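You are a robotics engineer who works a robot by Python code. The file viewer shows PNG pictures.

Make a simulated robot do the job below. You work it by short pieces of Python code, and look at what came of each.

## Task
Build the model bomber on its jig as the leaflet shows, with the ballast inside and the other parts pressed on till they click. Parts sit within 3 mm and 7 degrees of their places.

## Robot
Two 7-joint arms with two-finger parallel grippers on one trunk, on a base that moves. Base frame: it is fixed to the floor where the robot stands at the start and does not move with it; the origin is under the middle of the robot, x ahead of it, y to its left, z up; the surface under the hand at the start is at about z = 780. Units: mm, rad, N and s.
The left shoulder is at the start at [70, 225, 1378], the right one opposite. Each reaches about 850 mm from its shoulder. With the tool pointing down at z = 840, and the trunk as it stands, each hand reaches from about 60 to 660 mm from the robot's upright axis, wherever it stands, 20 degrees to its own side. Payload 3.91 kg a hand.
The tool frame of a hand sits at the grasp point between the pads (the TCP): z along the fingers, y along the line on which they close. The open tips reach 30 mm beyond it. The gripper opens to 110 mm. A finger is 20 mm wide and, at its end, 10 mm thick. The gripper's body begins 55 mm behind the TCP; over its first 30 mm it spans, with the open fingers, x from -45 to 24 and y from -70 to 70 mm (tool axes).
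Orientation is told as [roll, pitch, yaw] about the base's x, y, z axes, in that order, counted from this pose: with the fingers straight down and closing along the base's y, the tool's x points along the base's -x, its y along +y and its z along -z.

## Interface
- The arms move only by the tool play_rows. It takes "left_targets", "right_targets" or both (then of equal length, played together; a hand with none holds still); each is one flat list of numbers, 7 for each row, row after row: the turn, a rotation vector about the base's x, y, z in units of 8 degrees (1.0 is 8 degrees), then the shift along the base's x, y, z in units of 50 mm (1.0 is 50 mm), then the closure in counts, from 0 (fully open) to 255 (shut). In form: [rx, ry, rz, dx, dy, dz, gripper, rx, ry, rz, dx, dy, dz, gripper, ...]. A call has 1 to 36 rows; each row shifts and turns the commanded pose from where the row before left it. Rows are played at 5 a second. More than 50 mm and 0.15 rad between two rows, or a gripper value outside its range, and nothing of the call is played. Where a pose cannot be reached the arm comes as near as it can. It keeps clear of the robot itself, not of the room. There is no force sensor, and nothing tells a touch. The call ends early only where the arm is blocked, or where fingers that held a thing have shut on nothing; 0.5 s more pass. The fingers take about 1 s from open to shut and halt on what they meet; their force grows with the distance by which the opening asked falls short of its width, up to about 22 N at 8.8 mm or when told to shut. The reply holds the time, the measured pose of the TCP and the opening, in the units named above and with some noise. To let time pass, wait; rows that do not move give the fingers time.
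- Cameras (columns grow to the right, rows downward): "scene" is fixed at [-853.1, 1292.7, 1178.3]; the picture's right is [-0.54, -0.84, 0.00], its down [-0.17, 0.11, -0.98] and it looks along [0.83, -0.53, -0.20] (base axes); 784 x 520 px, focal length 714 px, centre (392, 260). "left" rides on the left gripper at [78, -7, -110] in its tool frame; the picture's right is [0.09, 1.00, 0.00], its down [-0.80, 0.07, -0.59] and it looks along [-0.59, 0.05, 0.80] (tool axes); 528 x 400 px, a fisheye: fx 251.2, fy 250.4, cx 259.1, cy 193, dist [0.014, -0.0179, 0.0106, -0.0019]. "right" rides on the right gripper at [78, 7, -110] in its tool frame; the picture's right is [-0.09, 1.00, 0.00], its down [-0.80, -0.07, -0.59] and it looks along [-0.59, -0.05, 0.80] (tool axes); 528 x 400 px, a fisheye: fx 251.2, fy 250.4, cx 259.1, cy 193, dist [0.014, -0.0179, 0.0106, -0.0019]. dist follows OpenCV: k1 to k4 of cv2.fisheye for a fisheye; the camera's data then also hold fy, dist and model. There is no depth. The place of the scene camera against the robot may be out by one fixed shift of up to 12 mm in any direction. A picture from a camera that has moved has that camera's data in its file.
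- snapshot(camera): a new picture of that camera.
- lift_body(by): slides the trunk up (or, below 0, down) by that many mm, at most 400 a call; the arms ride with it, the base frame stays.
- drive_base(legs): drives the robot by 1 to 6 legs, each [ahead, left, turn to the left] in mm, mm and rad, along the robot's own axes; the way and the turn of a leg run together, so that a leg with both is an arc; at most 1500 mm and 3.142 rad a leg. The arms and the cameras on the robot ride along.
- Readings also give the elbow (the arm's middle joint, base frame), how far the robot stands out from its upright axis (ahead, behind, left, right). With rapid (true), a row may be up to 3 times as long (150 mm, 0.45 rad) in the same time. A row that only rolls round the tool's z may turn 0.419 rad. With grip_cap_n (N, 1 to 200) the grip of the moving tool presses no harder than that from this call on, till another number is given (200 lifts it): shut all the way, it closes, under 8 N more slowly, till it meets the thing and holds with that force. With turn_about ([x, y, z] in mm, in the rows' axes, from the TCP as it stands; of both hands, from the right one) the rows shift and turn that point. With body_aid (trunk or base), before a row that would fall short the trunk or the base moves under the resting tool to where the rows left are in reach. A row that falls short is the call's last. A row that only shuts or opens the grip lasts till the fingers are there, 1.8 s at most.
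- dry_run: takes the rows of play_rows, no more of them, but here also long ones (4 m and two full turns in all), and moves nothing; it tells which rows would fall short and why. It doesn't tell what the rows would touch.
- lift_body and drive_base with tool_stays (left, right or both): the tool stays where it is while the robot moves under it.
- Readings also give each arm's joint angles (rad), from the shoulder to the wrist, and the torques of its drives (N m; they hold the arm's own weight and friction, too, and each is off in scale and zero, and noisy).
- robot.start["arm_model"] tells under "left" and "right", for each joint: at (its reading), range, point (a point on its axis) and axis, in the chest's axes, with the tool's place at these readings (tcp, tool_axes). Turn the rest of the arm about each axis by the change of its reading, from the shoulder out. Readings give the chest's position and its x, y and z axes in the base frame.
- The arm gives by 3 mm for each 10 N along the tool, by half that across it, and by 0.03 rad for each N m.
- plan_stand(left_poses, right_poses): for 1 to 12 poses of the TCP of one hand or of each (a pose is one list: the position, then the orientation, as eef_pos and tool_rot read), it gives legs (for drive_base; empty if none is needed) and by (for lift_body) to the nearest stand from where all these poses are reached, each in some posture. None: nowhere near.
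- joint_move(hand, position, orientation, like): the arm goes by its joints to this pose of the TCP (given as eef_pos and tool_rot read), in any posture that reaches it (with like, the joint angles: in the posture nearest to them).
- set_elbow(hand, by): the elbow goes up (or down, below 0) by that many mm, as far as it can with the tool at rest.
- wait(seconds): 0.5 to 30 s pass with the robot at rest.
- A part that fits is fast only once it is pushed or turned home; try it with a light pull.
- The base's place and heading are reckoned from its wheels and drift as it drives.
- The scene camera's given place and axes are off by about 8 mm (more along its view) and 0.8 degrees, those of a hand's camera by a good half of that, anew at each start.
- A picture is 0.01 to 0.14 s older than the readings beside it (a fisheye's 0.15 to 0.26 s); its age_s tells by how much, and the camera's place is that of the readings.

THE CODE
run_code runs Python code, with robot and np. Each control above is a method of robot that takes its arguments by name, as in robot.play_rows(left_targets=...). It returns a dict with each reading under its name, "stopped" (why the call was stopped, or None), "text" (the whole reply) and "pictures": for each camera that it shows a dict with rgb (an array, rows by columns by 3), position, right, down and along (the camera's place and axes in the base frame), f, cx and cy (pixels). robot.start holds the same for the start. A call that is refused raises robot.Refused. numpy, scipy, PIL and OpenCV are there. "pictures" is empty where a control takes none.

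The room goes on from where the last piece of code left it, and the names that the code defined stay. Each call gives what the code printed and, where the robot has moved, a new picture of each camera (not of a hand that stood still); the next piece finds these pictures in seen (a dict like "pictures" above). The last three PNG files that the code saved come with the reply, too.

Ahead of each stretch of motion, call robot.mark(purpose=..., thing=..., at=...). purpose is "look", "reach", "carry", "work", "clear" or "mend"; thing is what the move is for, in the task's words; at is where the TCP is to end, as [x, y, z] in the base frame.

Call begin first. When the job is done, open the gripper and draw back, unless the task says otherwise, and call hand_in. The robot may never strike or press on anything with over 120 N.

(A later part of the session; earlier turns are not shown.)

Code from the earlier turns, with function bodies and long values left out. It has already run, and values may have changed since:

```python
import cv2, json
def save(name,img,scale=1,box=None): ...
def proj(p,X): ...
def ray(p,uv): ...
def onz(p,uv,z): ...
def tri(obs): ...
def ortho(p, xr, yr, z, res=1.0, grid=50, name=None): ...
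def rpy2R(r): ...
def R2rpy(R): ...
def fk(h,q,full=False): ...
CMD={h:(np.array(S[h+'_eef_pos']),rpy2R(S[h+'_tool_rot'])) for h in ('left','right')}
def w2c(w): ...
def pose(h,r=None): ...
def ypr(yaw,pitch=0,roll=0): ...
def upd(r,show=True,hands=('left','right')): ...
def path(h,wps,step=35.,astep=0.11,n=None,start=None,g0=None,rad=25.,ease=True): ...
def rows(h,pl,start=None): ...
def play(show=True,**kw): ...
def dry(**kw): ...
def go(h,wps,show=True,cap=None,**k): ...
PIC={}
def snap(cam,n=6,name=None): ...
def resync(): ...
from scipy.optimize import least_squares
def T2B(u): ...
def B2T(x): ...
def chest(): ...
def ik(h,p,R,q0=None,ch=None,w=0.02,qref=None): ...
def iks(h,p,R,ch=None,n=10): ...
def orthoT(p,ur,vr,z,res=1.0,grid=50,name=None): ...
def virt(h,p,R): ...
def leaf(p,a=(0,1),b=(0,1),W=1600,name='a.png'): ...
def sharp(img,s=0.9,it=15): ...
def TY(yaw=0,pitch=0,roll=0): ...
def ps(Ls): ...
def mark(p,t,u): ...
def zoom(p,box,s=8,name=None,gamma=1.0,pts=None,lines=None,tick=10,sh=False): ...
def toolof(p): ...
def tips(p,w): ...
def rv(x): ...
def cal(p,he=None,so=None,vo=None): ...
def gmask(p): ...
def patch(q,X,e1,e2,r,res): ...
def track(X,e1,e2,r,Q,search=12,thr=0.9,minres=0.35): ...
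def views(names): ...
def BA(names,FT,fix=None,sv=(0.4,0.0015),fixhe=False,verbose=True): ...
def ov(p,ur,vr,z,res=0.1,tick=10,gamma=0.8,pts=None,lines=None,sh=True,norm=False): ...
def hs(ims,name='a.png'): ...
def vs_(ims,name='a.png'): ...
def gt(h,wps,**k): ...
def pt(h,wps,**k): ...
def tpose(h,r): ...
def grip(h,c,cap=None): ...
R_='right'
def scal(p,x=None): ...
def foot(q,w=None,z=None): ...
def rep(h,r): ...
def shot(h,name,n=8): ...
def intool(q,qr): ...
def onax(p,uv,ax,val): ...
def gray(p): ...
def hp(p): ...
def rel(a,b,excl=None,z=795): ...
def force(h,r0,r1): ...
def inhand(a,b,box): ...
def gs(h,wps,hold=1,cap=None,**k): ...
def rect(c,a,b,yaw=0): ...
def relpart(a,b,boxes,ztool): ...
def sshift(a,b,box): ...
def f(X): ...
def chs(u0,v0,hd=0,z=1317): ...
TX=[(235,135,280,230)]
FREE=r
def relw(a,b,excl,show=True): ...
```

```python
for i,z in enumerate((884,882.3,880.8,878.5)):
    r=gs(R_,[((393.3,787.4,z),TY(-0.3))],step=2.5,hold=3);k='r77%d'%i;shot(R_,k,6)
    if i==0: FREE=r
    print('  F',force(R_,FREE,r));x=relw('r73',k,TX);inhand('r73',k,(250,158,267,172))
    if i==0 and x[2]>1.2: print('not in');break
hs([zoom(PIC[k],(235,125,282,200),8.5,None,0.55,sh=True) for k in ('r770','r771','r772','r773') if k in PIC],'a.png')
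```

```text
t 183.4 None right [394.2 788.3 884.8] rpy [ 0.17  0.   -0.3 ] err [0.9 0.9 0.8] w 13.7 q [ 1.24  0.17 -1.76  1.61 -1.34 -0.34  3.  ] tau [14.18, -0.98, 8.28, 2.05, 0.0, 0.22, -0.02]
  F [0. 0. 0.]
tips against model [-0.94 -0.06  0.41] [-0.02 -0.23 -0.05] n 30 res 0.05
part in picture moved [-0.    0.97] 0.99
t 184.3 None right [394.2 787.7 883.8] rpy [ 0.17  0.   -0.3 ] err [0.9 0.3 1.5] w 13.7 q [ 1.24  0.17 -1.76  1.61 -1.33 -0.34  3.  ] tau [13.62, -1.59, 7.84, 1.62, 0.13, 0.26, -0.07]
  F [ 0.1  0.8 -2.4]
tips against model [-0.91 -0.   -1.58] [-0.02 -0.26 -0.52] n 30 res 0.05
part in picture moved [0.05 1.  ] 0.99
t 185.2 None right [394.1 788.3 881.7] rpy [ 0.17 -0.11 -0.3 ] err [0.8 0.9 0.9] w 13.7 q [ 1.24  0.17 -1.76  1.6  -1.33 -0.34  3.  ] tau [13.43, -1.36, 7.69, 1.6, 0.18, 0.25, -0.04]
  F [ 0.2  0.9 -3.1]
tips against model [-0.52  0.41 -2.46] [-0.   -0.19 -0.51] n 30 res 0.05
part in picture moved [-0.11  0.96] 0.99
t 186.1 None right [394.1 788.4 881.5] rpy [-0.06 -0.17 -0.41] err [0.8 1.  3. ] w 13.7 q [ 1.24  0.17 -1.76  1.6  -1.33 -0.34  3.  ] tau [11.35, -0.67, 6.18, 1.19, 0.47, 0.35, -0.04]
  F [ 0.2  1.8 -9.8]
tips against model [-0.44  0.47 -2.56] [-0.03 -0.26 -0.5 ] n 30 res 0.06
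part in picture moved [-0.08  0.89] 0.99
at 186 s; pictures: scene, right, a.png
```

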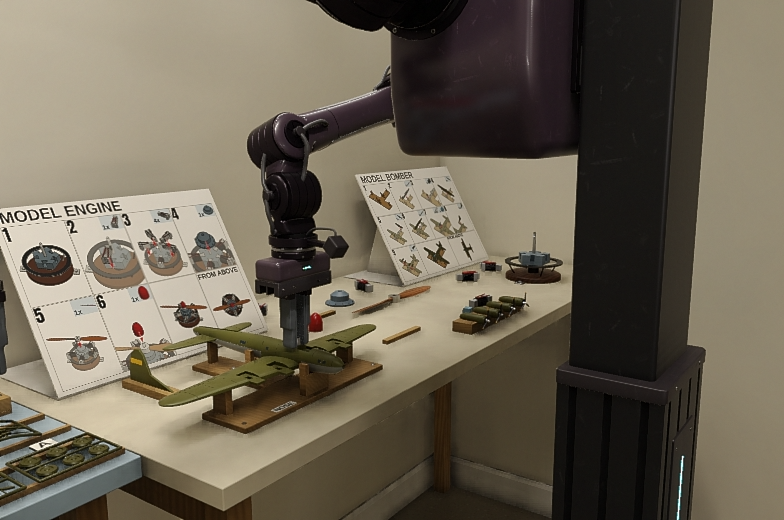

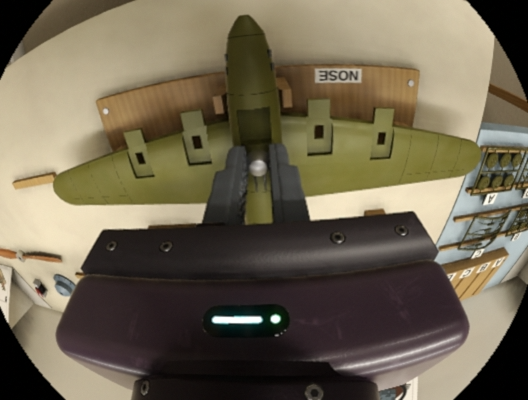

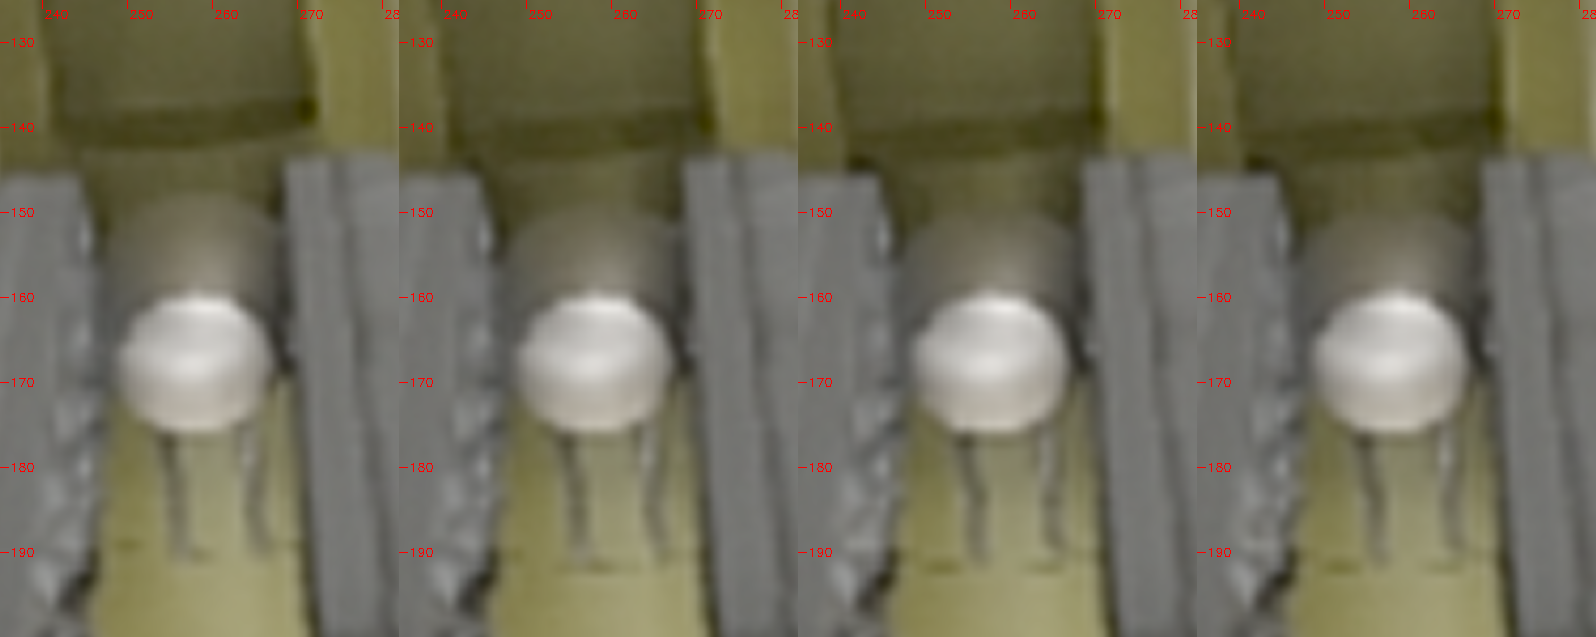

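```python
import inspect
snap('scene',10,'s773');print(B2T(CMD['right'][0]))
mark('work','turret',(393.3,787.4,882.6))
r=gs('right',[((393.3,787.4,882.7),TY(-0.3))],step=2.2,hold=4)
print(force('right',FREE,r));shot('right','r78');snap('scene',10,'s78')
relw('r773','r78',TX);relw('r73','r78',TX);inhand('r773','r78',(240,150,275,200))
for b in [(312,368,345,377),(233,367,264,380),(355,320,380,334)]: print(sshift('s773','s78',b))
hs([zoom(PIC[k],(200,100,320,260),5) for k in ('r773','r78')],'a.png')
```

```text
[393.3 787.4 878.5]
t 187.8 None right [394.3 788.6 881.8] rpy [ 0.11 -0.06 -0.36] err [ 1.   1.2 -0.9] w 13.7 q [ 1.24  0.17 -1.76  1.6  -1.33 -0.34  3.  ] tau [14.75, -1.7, 8.65, 1.78, 0.23, 0.13, -0.06]
[0.8 1.  0.2]
tips against model [ 0.01 -0.02  0.11] [0.05 0.07 0.08] n 28 res 0.03
tips against model [-0.42  0.43 -2.45] [ 0.05 -0.16 -0.42] n 30 res 0.06
part in picture moved [-0.01  0.05] 0.99
[-0.28 -0.09]
[-0.28 -0.06]
[ 0.04 -0.06]
at 188 s; pictures: scene, a.png
```

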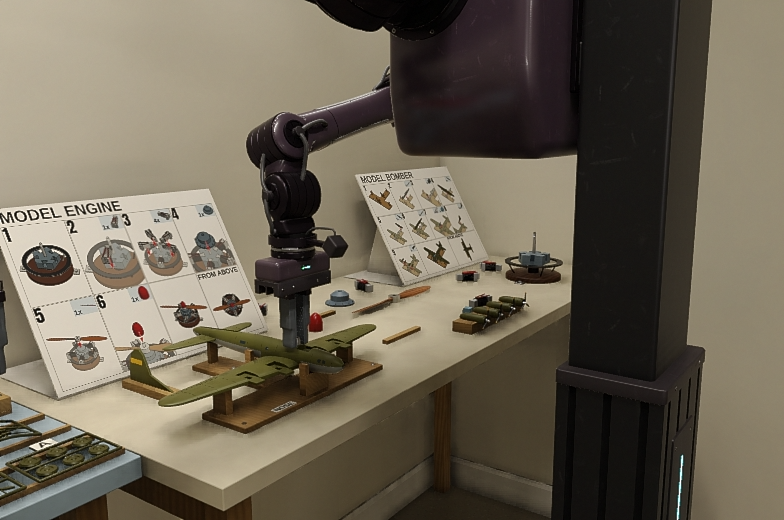

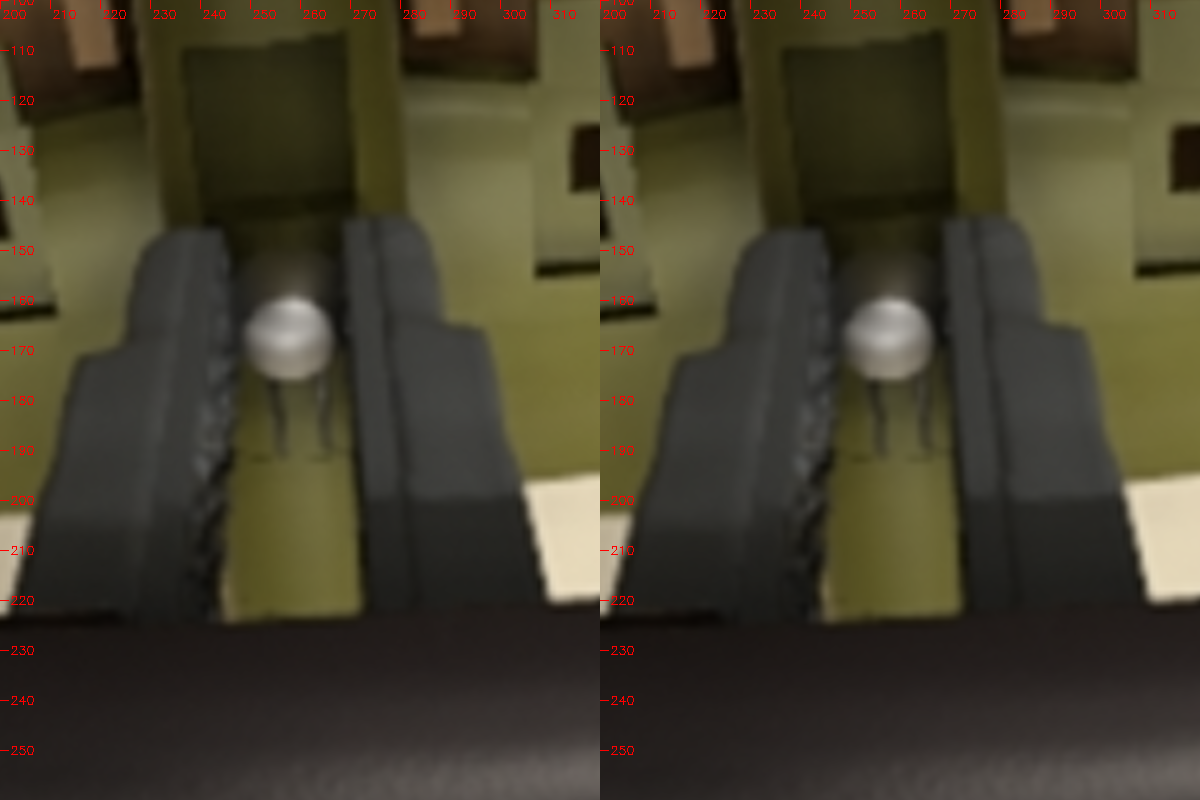

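```python
r=gs('right',[((393.3,787.4,883.8),TY(-0.3))],step=2.2,hold=4)
print(force('right',FREE,r));shot('right','r79');snap('scene',10,'s79')
relw('r773','r79',TX);relw('r73','r79',TX);inhand('r773','r79',(240,150,275,200))
for b in [(312,368,345,377),(233,367,264,380),(355,320,380,334),(275,265,310,290)]: print(sshift('s773','s79',b))
```

```text
t 188.9 None right [392.9 788.2 882.7] rpy [ 0.23  0.06 -0.36] err [-0.4  0.8 -1.1] w 13.7 q [ 1.24  0.17 -1.76  1.6  -1.34 -0.34  3.  ] tau [14.89, -1.58, 8.86, 2.0, 0.18, 0.05, -0.03]
[0.8 0.8 1.1]
tips against model [ 0.02 -0.01  0.12] [-0.06 -0.3  -0.02] n 28 res 0.05
tips against model [-0.44  0.47 -2.45] [-0.1  -0.56 -0.54] n 30 res 0.07
part in picture moved [-0.01  0.06] 0.99
[-0.04 -1.19]
[ 0.1  -0.71]
[-0.17 -0.32]
[-0.5  -1.04]
at 189 s; pictures: scene
```

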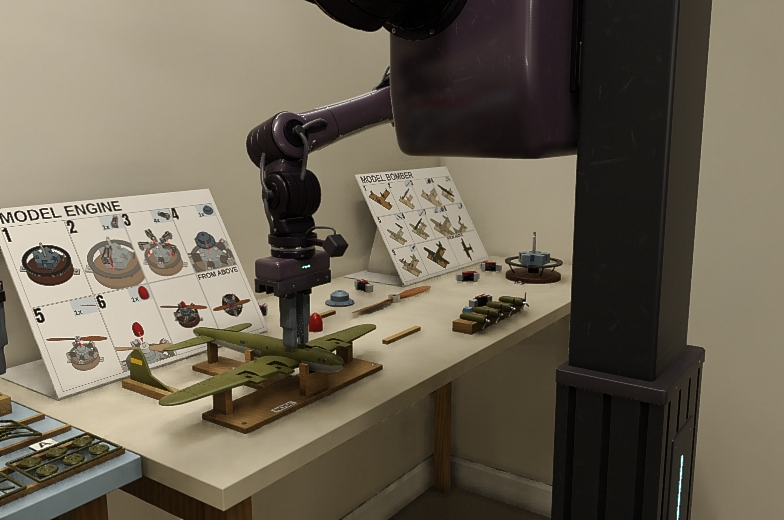

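```python
r=gs('right',[((393.3,787.4,881.0),TY(-0.3))],step=3,hold=1)
mark('clear','turret',(390,787,912))
r=grip('right',w2c(34))
r=gs('right',[((390,787,912),TY(-0.3))],step=16,hold=4)
shot('right','r80');snap('scene',10,'s80')
for b in [(312,368,345,377),(233,367,264,380),(355,320,380,334)]: print(sshift('s773','s80',b))
hs([ov('r80',(330,430),(750,825),851.5,0.1),zoom(PIC['s80'],(270,325,340,385),10)],'a.png')
dry(right=pt('right',[((390,787,930),TY(0)),((397,262,930),TY(97)),((397,262,818),TY(97))],step=45))
```

```text
t 189.5 None right [394.1 787.7 882.6] rpy [ 0.11 -0.23 -0.3 ] err [0.8 0.3 1.6] w 13.7 q [ 1.23  0.17 -1.76  1.6  -1.33 -0.34  3.  ] tau [13.19, -1.19, 7.54, 1.69, 0.18, 0.18, 0.01]
t 190.2 None right [394.1 786.7 880.7] rpy [ 0.06 -0.11 -0.3 ] err [ 0.8 -0.7 -0.3] w 33.6 q [ 1.23  0.17 -1.76  1.6  -1.33 -0.35  2.99] tau [14.18, -0.95, 8.46, 1.98, 0.14, 0.13, 0.01]
t 192.1 None right [390.5 787.5 910.2] rpy [ 0.06 -0.11 -0.3 ] err [ 0.5  0.5 -1.8] w 33.6 q [ 1.2   0.19 -1.64  1.66 -1.46 -0.38  3.03] tau [14.38, -2.1, 8.53, 1.9, 0.12, 0.14, -0.03]
[-0.05  0.  ]
[ 0.06 -0.09]
[0.   0.02]
every row is in reach
at 192 s; pictures: scene, right, a.png
```

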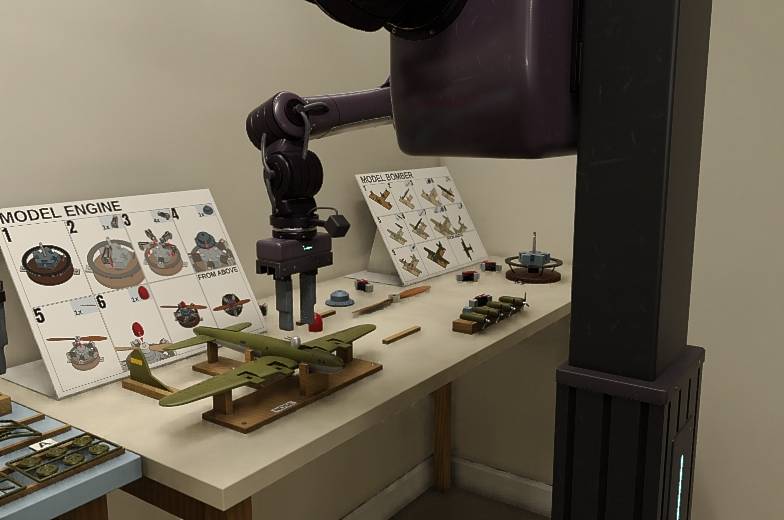

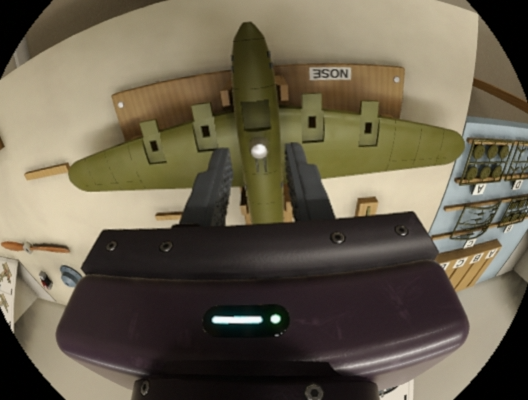

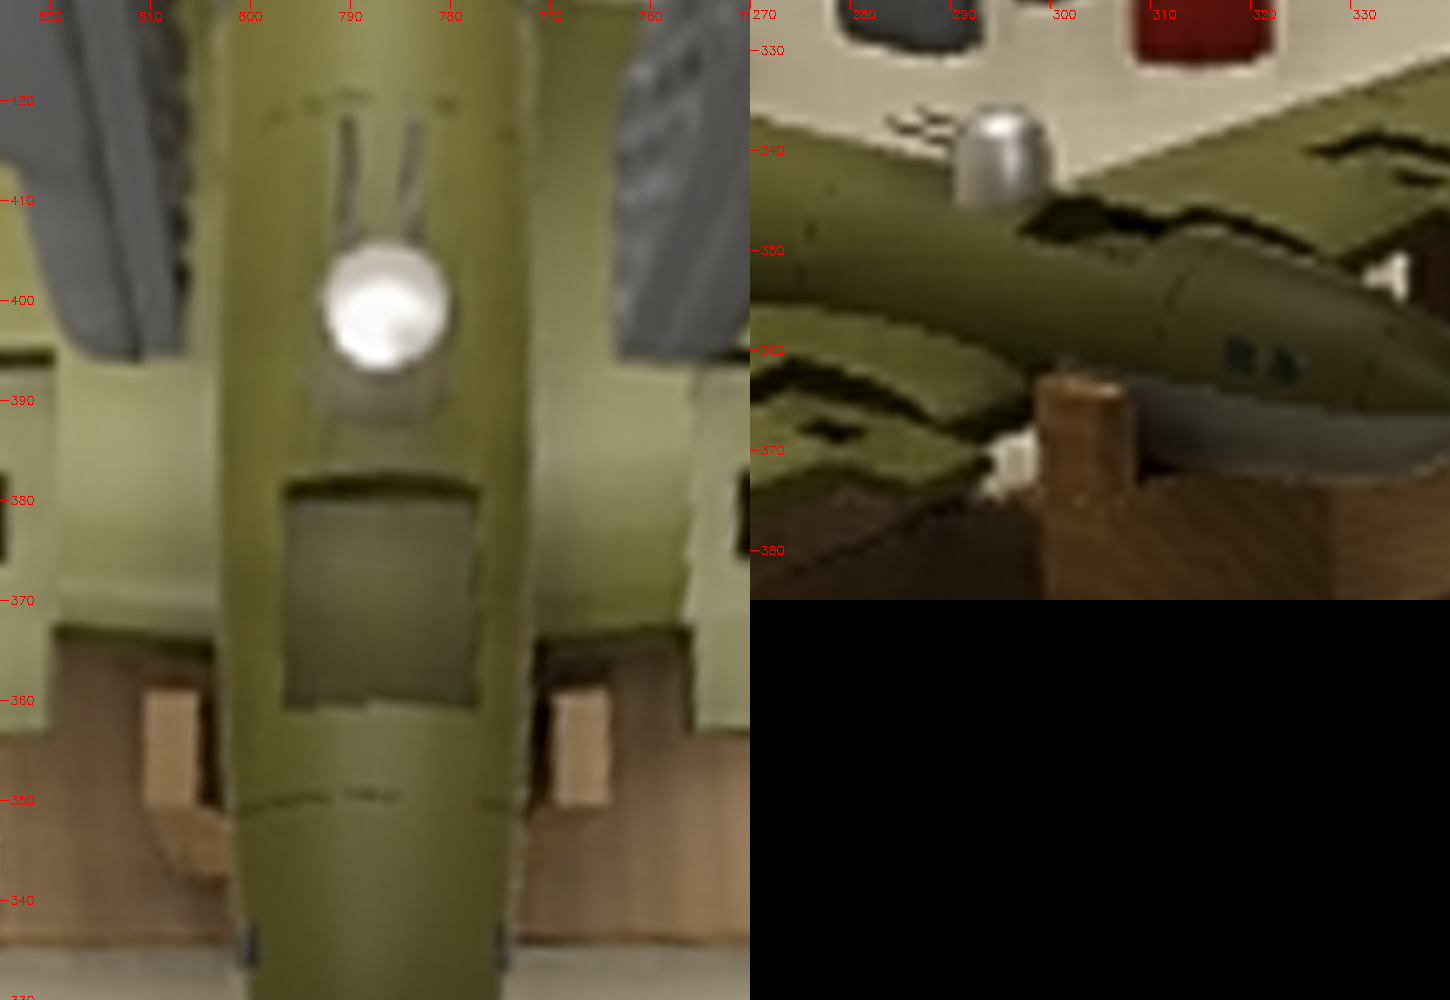

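```python
mark('reach','canopy',(397,262,817))
r=gs('right',[((392,700,920),TY(15),w2c(32)),((397,330,900),TY(88)),((397,262,858),TY(97))],step=42,hold=4)
shot('right','r81');snap('scene',8,'s81')
q=cal('r81')
hs([ov('r81',(355,435),(225,300),z,0.1,lines=foot(q)) for z in (780,792)],'a.png')
```

```text
t 197.1 None right [398.8 262.6 858.5] rpy [ 0.23  0.06 97.05] err [1.8 0.6 0.5] w 33.6 q [ 1.5   1.37 -2.17  1.53 -0.91  0.01  0.04] tau [9.7, 0.78, 7.51, -0.89, 0.05, 0.06, 0.01]
at 197 s; pictures: scene, right, a.png
```

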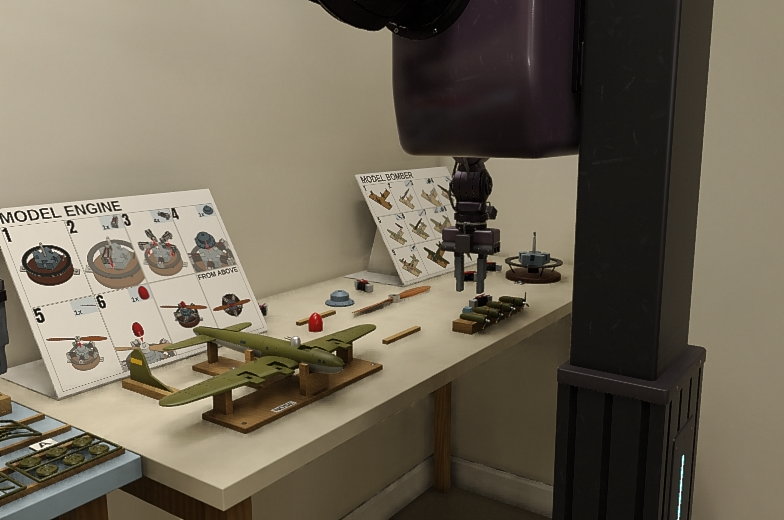

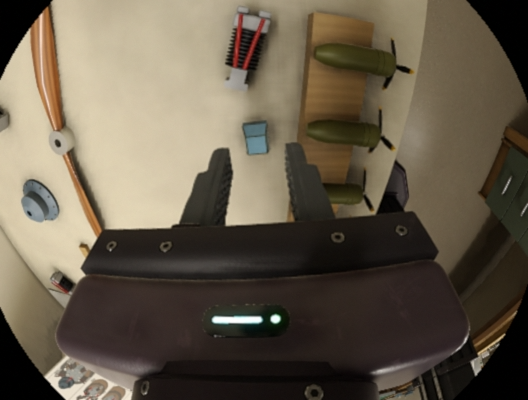

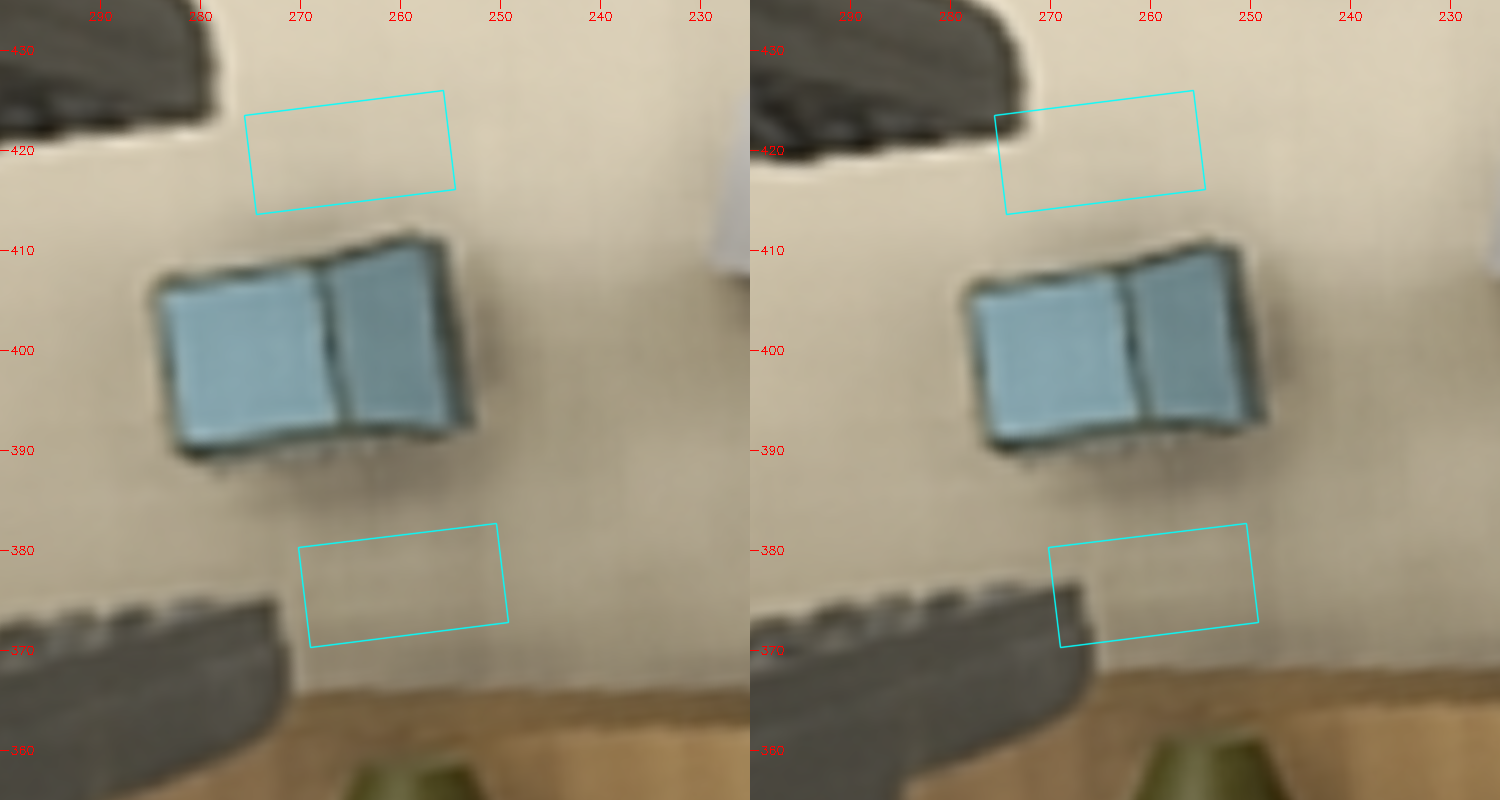

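```python
mark('reach','canopy',(400,265,815.5))
r=gs('right',[((399.2,264.8,836),TY(99)),((399.2,264.8,815.3),TY(99))],step=12,hold=4)
shot('right','r82');q=cal('r82');print(q['t'])
hs([ov('r82',(365,435),(235,300),z,0.1,lines=foot(q)) for z in (780,795)],'a.png')
```

```text
t 199.0 None right [399.5 266.2 816. ] rpy [ 0.11 -0.06 99.28] err [0.3 1.4 0.7] w 33.6 q [ 1.38  1.27 -2.18  1.44 -0.78  0.04  0.04] tau [10.22, 3.44, 6.59, -1.15, 0.11, 0.06, -0.05]
[399.46022409 265.55130859 816.03298994]
at 199 s; pictures: scene, right, a.png
```

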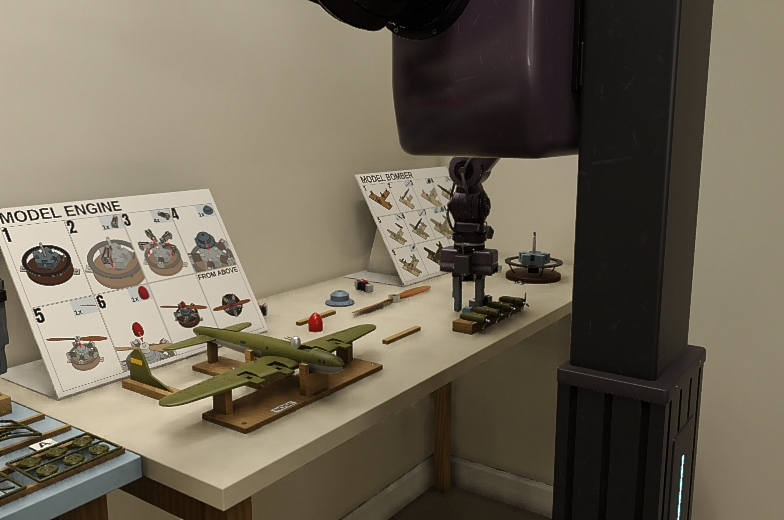

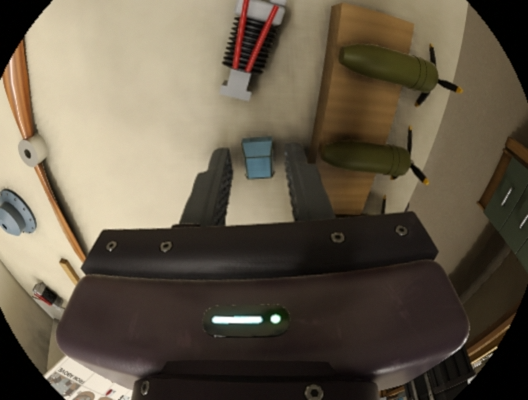

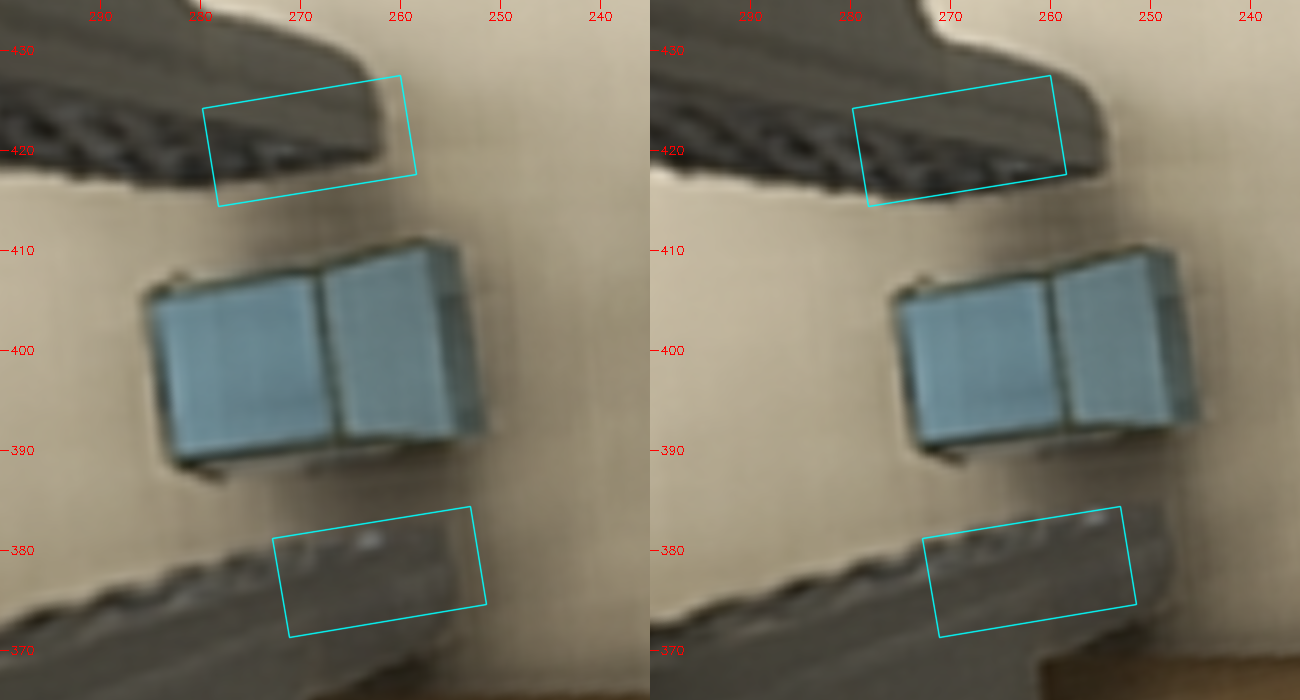

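```python
r=gs('right',[((399.3,264.2,814.0),TY(99),w2c(28))],step=12,hold=0)
r=grip('right',255)
shot('right','r83');q=cal('r83');print(q['t'])
hs([ov('r83',(365,435),(235,300),z,0.1,lines=foot(q)) for z in (780,786.5)],'a.png')
```

```text
t 199.6 None right [399.2 264.  815.5] rpy [ 0.23 -0.06 99.28] err [-0.1 -0.2  1.5] w 28.4 q [ 1.38  1.27 -2.18  1.43 -0.78  0.04  0.04] tau [9.84, 2.72, 6.56, -1.19, 0.09, 0.08, -0.03]
t 200.2 None right [399.3 263.5 815.2] rpy [ 0.23 -0.06 99.28] err [-0.  -0.7  1.2] w 18.1 q [ 1.38  1.26 -2.18  1.43 -0.78  0.05  0.04] tau [9.86, 2.76, 6.38, -1.24, 0.05, 0.09, -0.05]
[399.15855228 263.8673914  815.38150338]
at 200 s; pictures: scene, right, a.png
```

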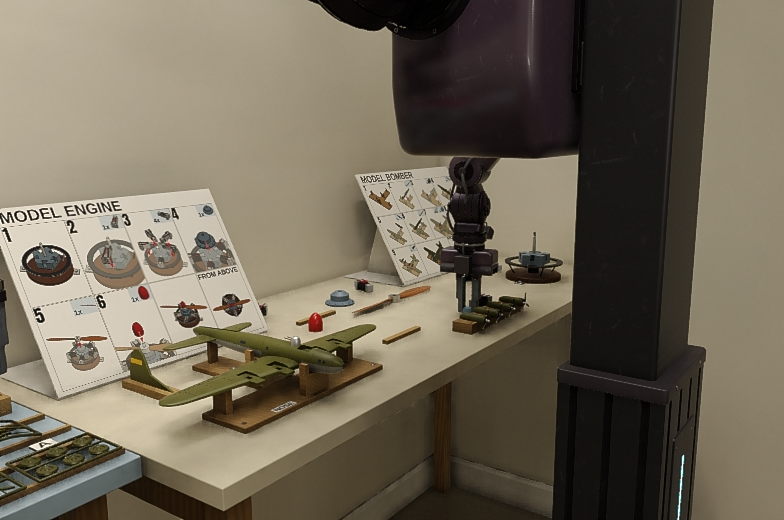

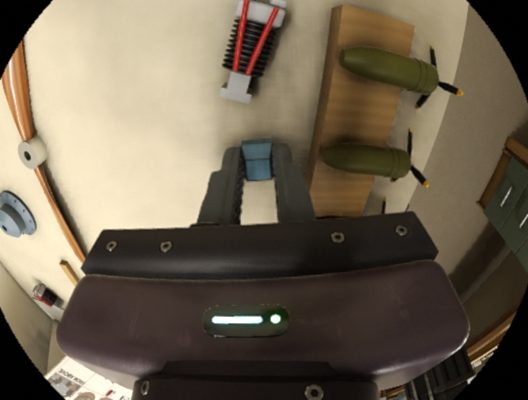

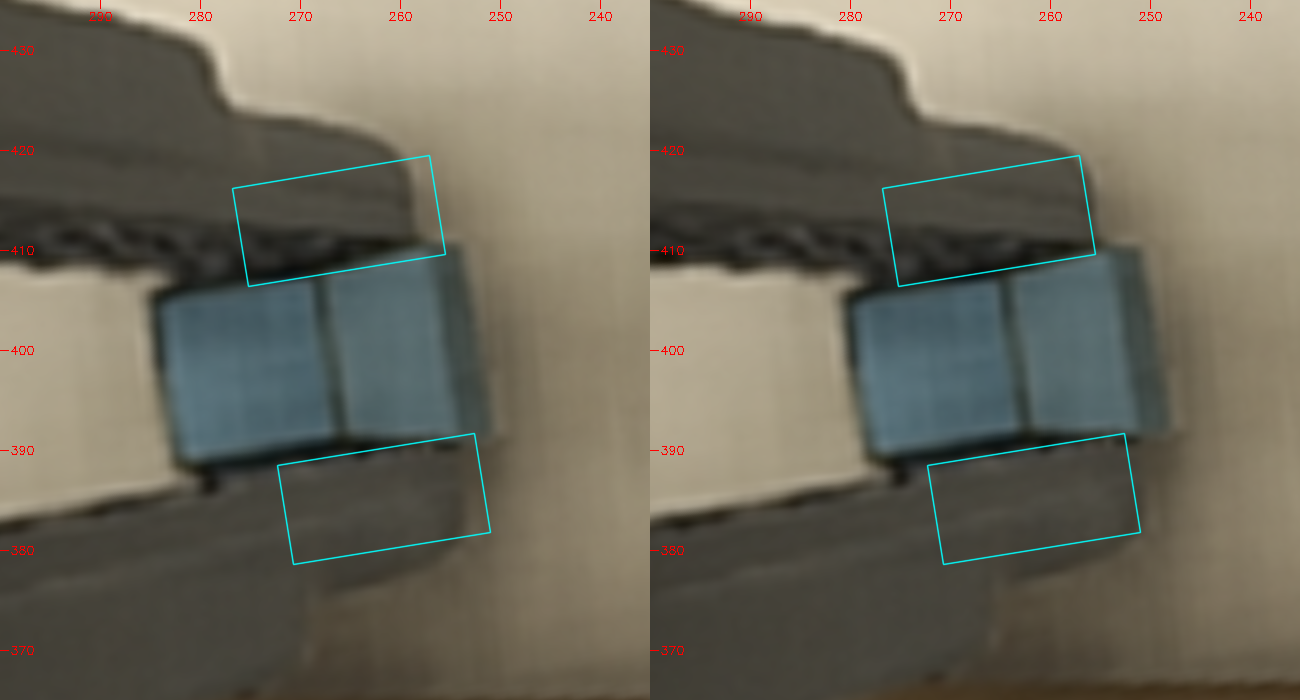

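```python
print([j['range'] for j in robot.start['arm_model']['right']['joints']] if 'joints' in robot.start['arm_model']['right'] else robot.start['arm_model']['right'].keys())
W=[((399.3,266,850),TY(99)),((395,330,905),TY(88)),((373,740,915),TY(3)),((370.8,786.5,905),TY(-0.3)),((370.8,786.5,891),TY(-0.3))]
d=dry(right=pt('right',W+[((370.8,786.5,876),TY(-0.3))],step=40))
```

```text
dict_keys(['at', 'range', 'point', 'axis', 'slides', 'tcp', 'tool_axes'])
right hand would fall short: row 18 (row 18: joint 5, 7 at its end (1 is at the shoulder); short by 6.0 mm and 0.017 rad; another posture of the arm reaches the last pose; with body_aid the robot looks for a place from which the rows are in reach)
at 200 s; pictures: scene
```

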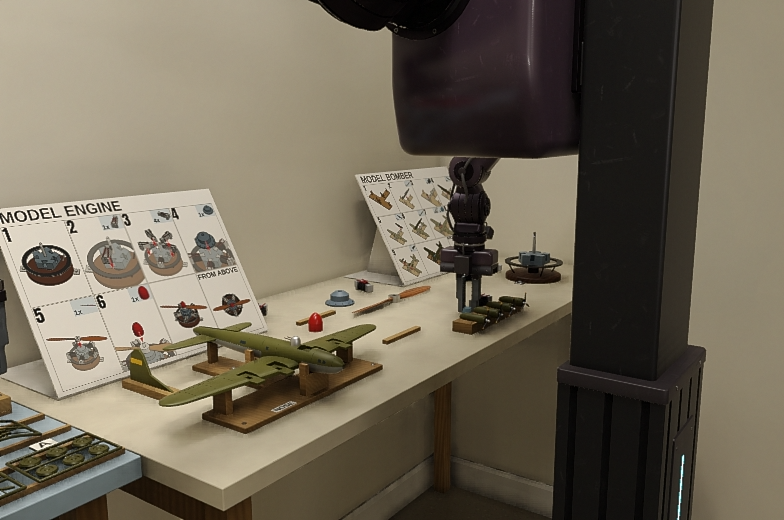

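```python
print(robot.start['arm_model']['right']['range'])
pl=pt('right',W+[((370.8,786.5,876),TY(-0.3))],step=40)
for i,p in enumerate(pl): print(i+1,B2T(p[0]).round(0))
for z1,z2 in ((900,892),(895,891)):
    W=[((399.3,266,850),TY(99)),((395,330,890),TY(88)),((372,740,z1),TY(6)),((370.8,786.5,z2),TY(-0.3))]
    d=dry(right=pt('right',W+[((370.8,786.5,876),TY(-0.3))],step=40))
```

```text
[[-1.15192, 2.96706], [-0.40143, 2.56563], [-2.56563, 2.56563], [0.03491, 2.51327], [-1.46608, 1.46608], [-2.00713, 2.00713], [-3.00197, 3.00197]]
1 [399. 265. 831.]
2 [398. 279. 861.]
3 [396. 309. 887.]
4 [395. 338. 904.]
5 [393. 368. 906.]
6 [391. 398. 907.]
7 [390. 428. 907.]
8 [388. 458. 908.]
9 [387. 488. 909.]
10 [385. 518. 910.]
11 [383. 548. 910.]
12 [382. 578. 911.]
13 [380. 608. 912.]
14 [378. 638. 913.]
15 [377. 668. 913.]
16 [375. 698. 914.]
17 [374. 728. 915.]
18 [372. 763. 910.]
19 [371. 785. 892.]
20 [371. 786. 876.]
every row is in reach
every row is in reach
at 200 s; pictures: scene
```

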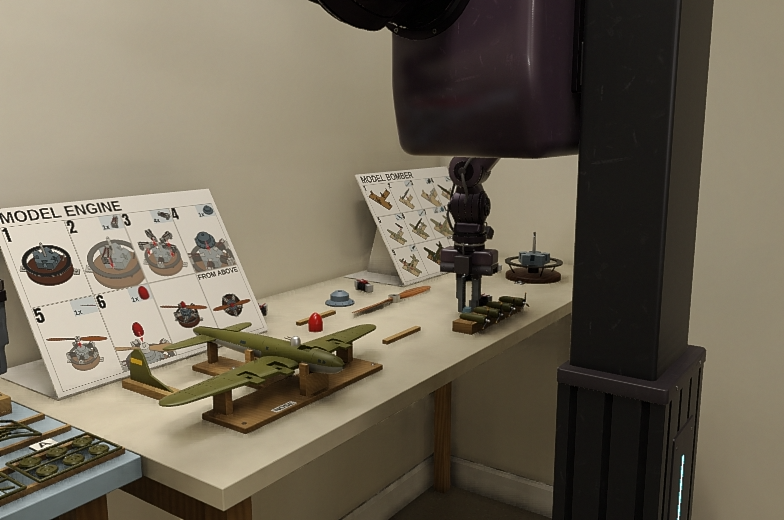

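```python
mark('carry','canopy',(371,787,880))
W=[((399.3,266,850),TY(99)),((395,330,892),TY(88)),((371,725,901),TY(8)),((370.5,786.5,893),TY(-0.3))]
r=gs('right',W,step=40,hold=5);FREE=r
shot('right','r84');snap('scene',10,'s84');q=cal('r84');print(q['t']);inhand('r83','r84',(243,138,273,180))
zb=q['t'][2]-35.4
hs([ov('r84',(345,405),(762,812),z,0.1) for z in (zb,845,850)],'a.png')
```

```text
t 205.3 None right [371.3 787.6 890.3] rpy [0.29 0.17 0.1 ] err [ 0.8  1.1 -2.7] w 18.1 q [ 1.12  0.19 -1.63  1.66 -1.46 -0.45  3.02] tau [13.94, -1.62, 8.18, 2.51, 0.13, 0.15, -0.06]
[371.1043869  787.64747646 890.08864967]
part in picture moved [0.2 0.8] 0.78
at 205 s; pictures: scene, right, a.png
```

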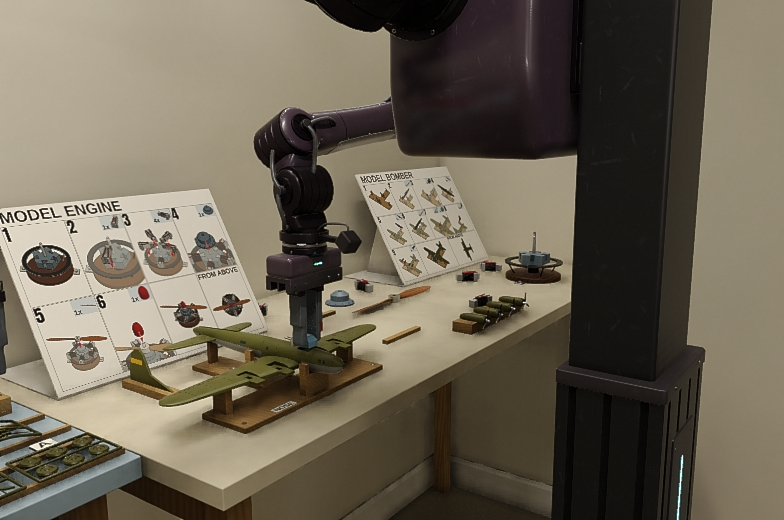

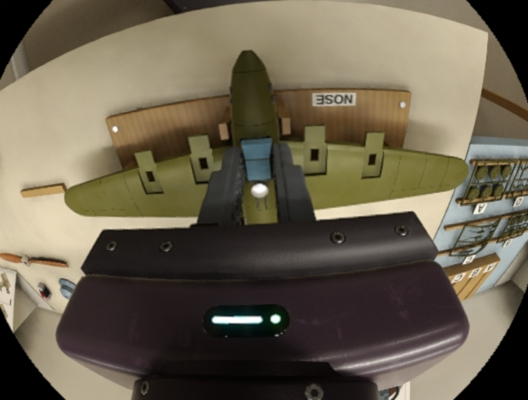

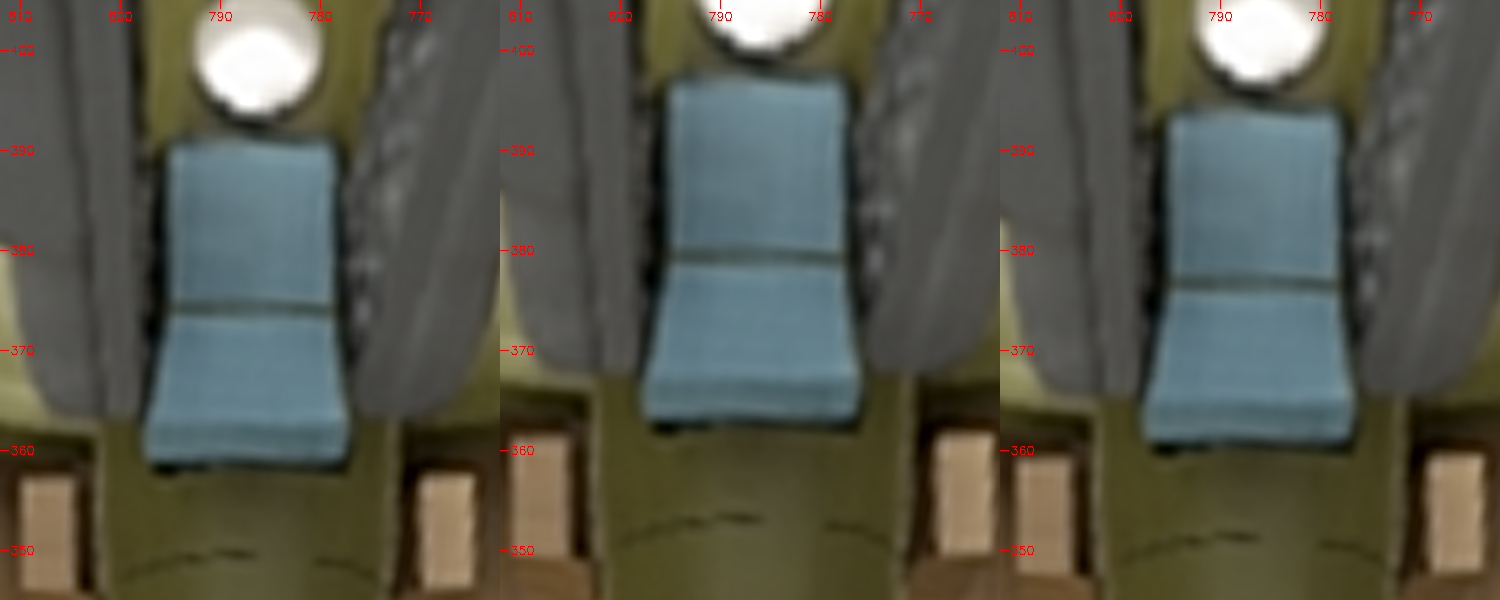

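```python
def orth(p,ur,vr,z,res=0.25):
    q=cal(p) if isinstance(p,str) else p
    us=np.arange(ur[1],ur[0],-res);vs=np.arange(vr[1],vr[0],-res);U,V=np.meshgrid(us,vs,indexing='ij')
    uv=proj(q,np.stack([U,V,np.full(U.shape,float(z))],-1)).astype(np.float32)
    return cv2.remap(q['rgb'].mean(2).astype(np.float32),uv[...,0],uv[...,1],cv2.INTER_CUBIC)
def oshift(a,b,ur,vr,z,m=6,res=0.25):
    """where the patch of picture a lies in picture b, minus where it lies in a (u,v)"""
    f=lambda x:(lambda y:y-cv2.GaussianBlur(y,(0,0),10))(np.log(x.clip(5)))
    A=f(orth(a,(ur[0]-m,ur[1]+m),(vr[0]-m,vr[1]+m),z,res));B=f(orth(b,(ur[0]-m,ur[1]+m),(vr[0]-m,vr[1]+m),z,res));k=int(m/res)
    c=cv2.matchTemplate(B,A[k:-k,k:-k],cv2.TM_CCOEFF_NORMED);i,j=np.unravel_index(c.argmax(),c.shape)
    s=lambda a,b,c:0.5*(a-c)/(a-2*b+c)
    try: di,dj=s(*c[i-1:i+2,j]),s(*c[i,j-1:j+2])
    except Exception: di=dj=0
    return np.round([-(i+di-k)*res,-(j+dj-k)*res,c.max()],2)
for ur,vr,z in [((375,399),(822,841),830),((375,399),(733,752),830),((383,407),(872,891),832),((383,407),(683,702),832),((347,361),(803,813),843),((347,361),(760,771),843),((343,356),(774,800),850)]:
    print(ur,vr,oshift('r80','r84',ur,vr,z))
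hs([ov('r80',(350,395),(767,807),z,0.08,tick=5) for z in (845,848,851)],'a.png')
hs([ov('r82',(380,420),(245,290),z,0.08,tick=5) for z in (780,786.5)],'b.png')
```

```text
(375, 399) (822, 841) [-0.03 -0.17  0.97]
(375, 399) (733, 752) [ 0.12 -0.5   0.98]
(383, 407) (872, 891) [-0.1  -0.11  0.97]
(383, 407) (683, 702) [ 0.08 -0.55  0.96]
(347, 361) (803, 813) [-1.34 -0.34  0.96]
(347, 361) (760, 771) [-1.29 -0.29  0.93]
(343, 356) (774, 800) [ 0.19 -0.21  0.79]
at 205 s; pictures: a.png, b.png
```

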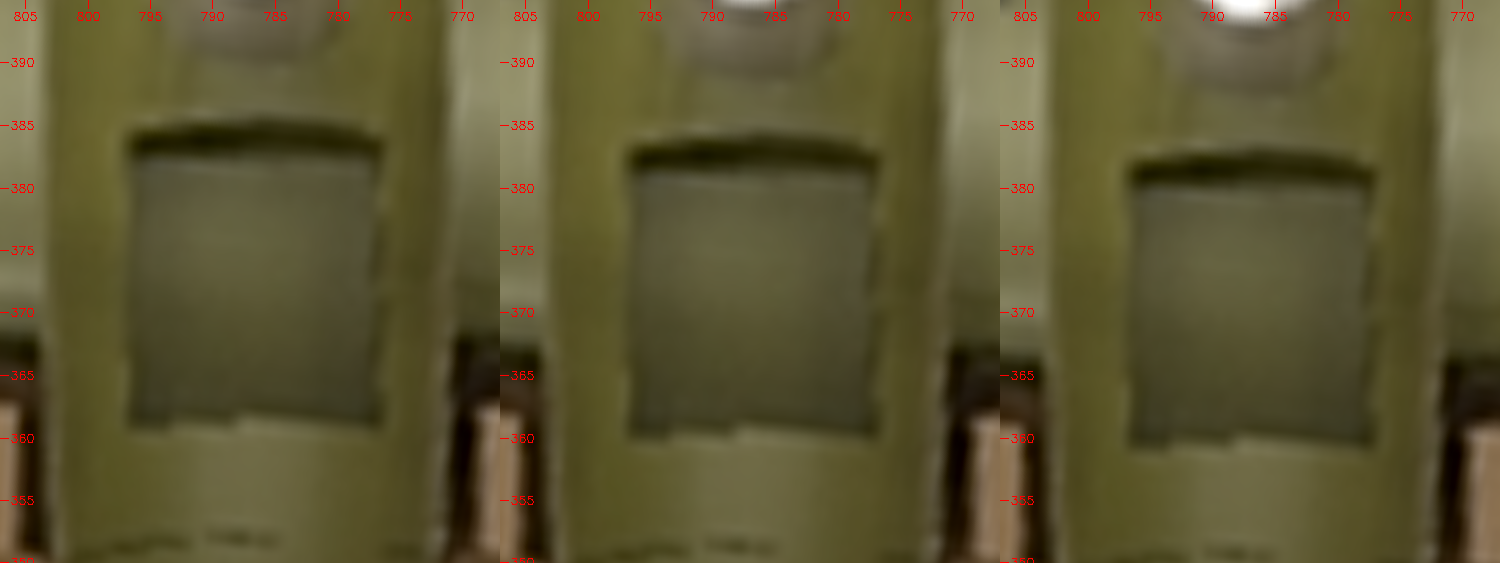

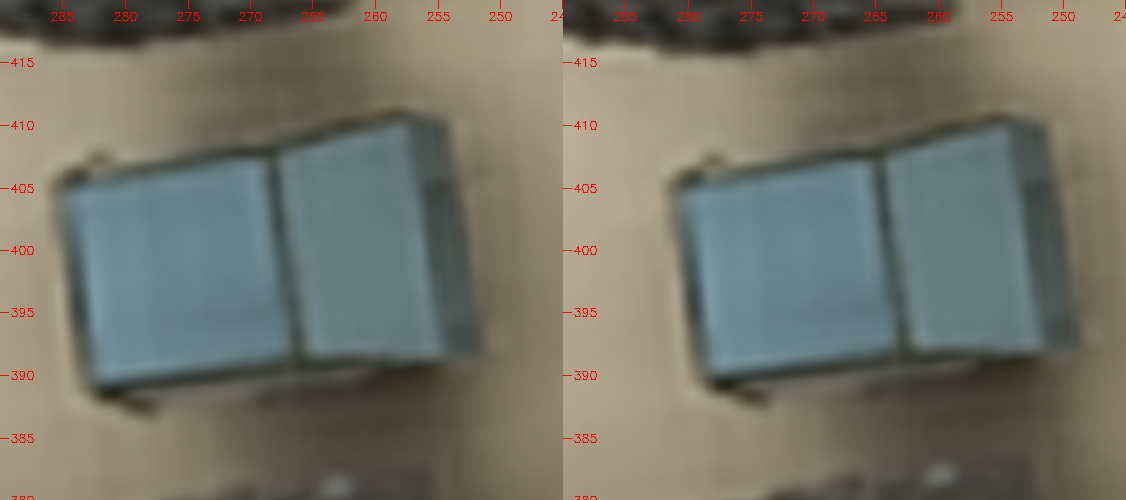

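```python
r=gs('right',[((371.9,785.5,889),TY(-0.4))],step=3,hold=4);FREE=r
shot('right','r85');q=cal('r85');print(q['t']);CX=[(235,130,280,230)];relw('r84','r85',CX)
zb=q['t'][2]-35.4
hs([ov('r85',(345,405),(762,812),z,0.1) for z in (zb,848)],'a.png')
```

```text
t 207.1 None right [372.3 786.6 888.5] rpy [0.29 0.17 0.1 ] err [ 0.4  1.1 -0.5] w 18.1 q [ 1.12  0.2  -1.63  1.66 -1.46 -0.45  3.01] tau [13.82, -1.86, 8.15, 2.44, 0.13, 0.15, -0.03]
[372.55456911 786.30462704 889.2478652 ]
tips against model [ 0.93 -1.67 -1.25] [ 0.11 -0.06  0.05] n 17 res 0.04
at 207 s; pictures: scene, a.png
```

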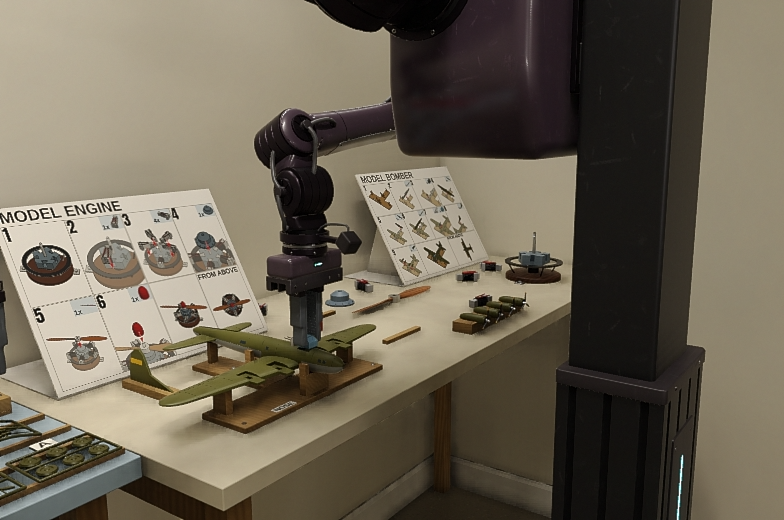

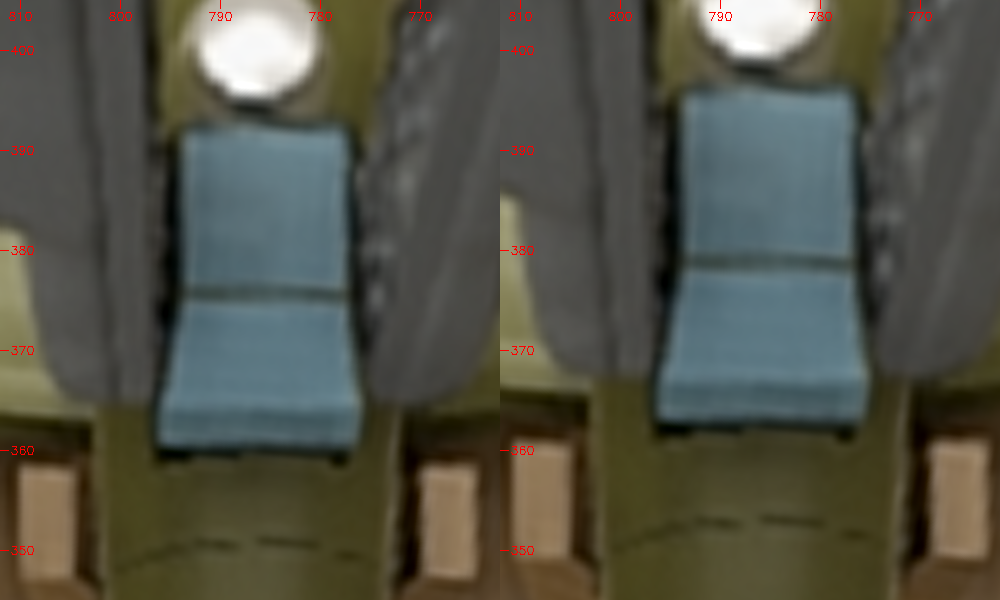

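```python
for i,z in enumerate((885,882)):
    r=gs('right',[((372.4,785.9,z),TY(-0.4))],step=3,hold=3)
    f=force('right',FREE,r);print(f);k='r86%d'%i;shot('right',k);relw('r85',k,CX);inhand('r85',k,(243,138,273,180))
    if abs(f[2])>5: break
q=cal(k);zb=q['t'][2]-35.4
hs([ov(k,(345,405),(762,812),z,0.1) for z in (zb,848)],'a.png')
```

```text
t 208.8 None right [371.5 787.4 885.4] rpy [-0.17 -0.11 -0.41] err [-0.9  1.5  0.4] w 18.1 q [ 1.12  0.19 -1.63  1.65 -1.46 -0.46  3.02] tau [13.31, -2.06, 8.07, 2.69, 0.11, 0.28, -0.01]
[-0.8  0.1 -0. ]
tips against model [-0.21  0.13 -3.2 ] [-0.43 -0.04 -0.46] n 17 res 0.07
part in picture moved [0.04 0.18] 0.97
t 209.7 None right [373.2 786.9 882.3] rpy [-0.06 -0.11 -0.41] err [0.8 1.  0.3] w 18.1 q [ 1.13  0.19 -1.66  1.65 -1.43 -0.46  3.02] tau [13.1, -1.44, 8.13, 2.72, 0.01, 0.26, -0.03]
[-0.8 -0.4  0.1]
tips against model [ 0.03  0.15 -6.04] [-0.54 -0.05 -0.92] n 17 res 0.09
part in picture moved [0.08 0.71] 0.88
at 210 s; pictures: scene, right, a.png
```

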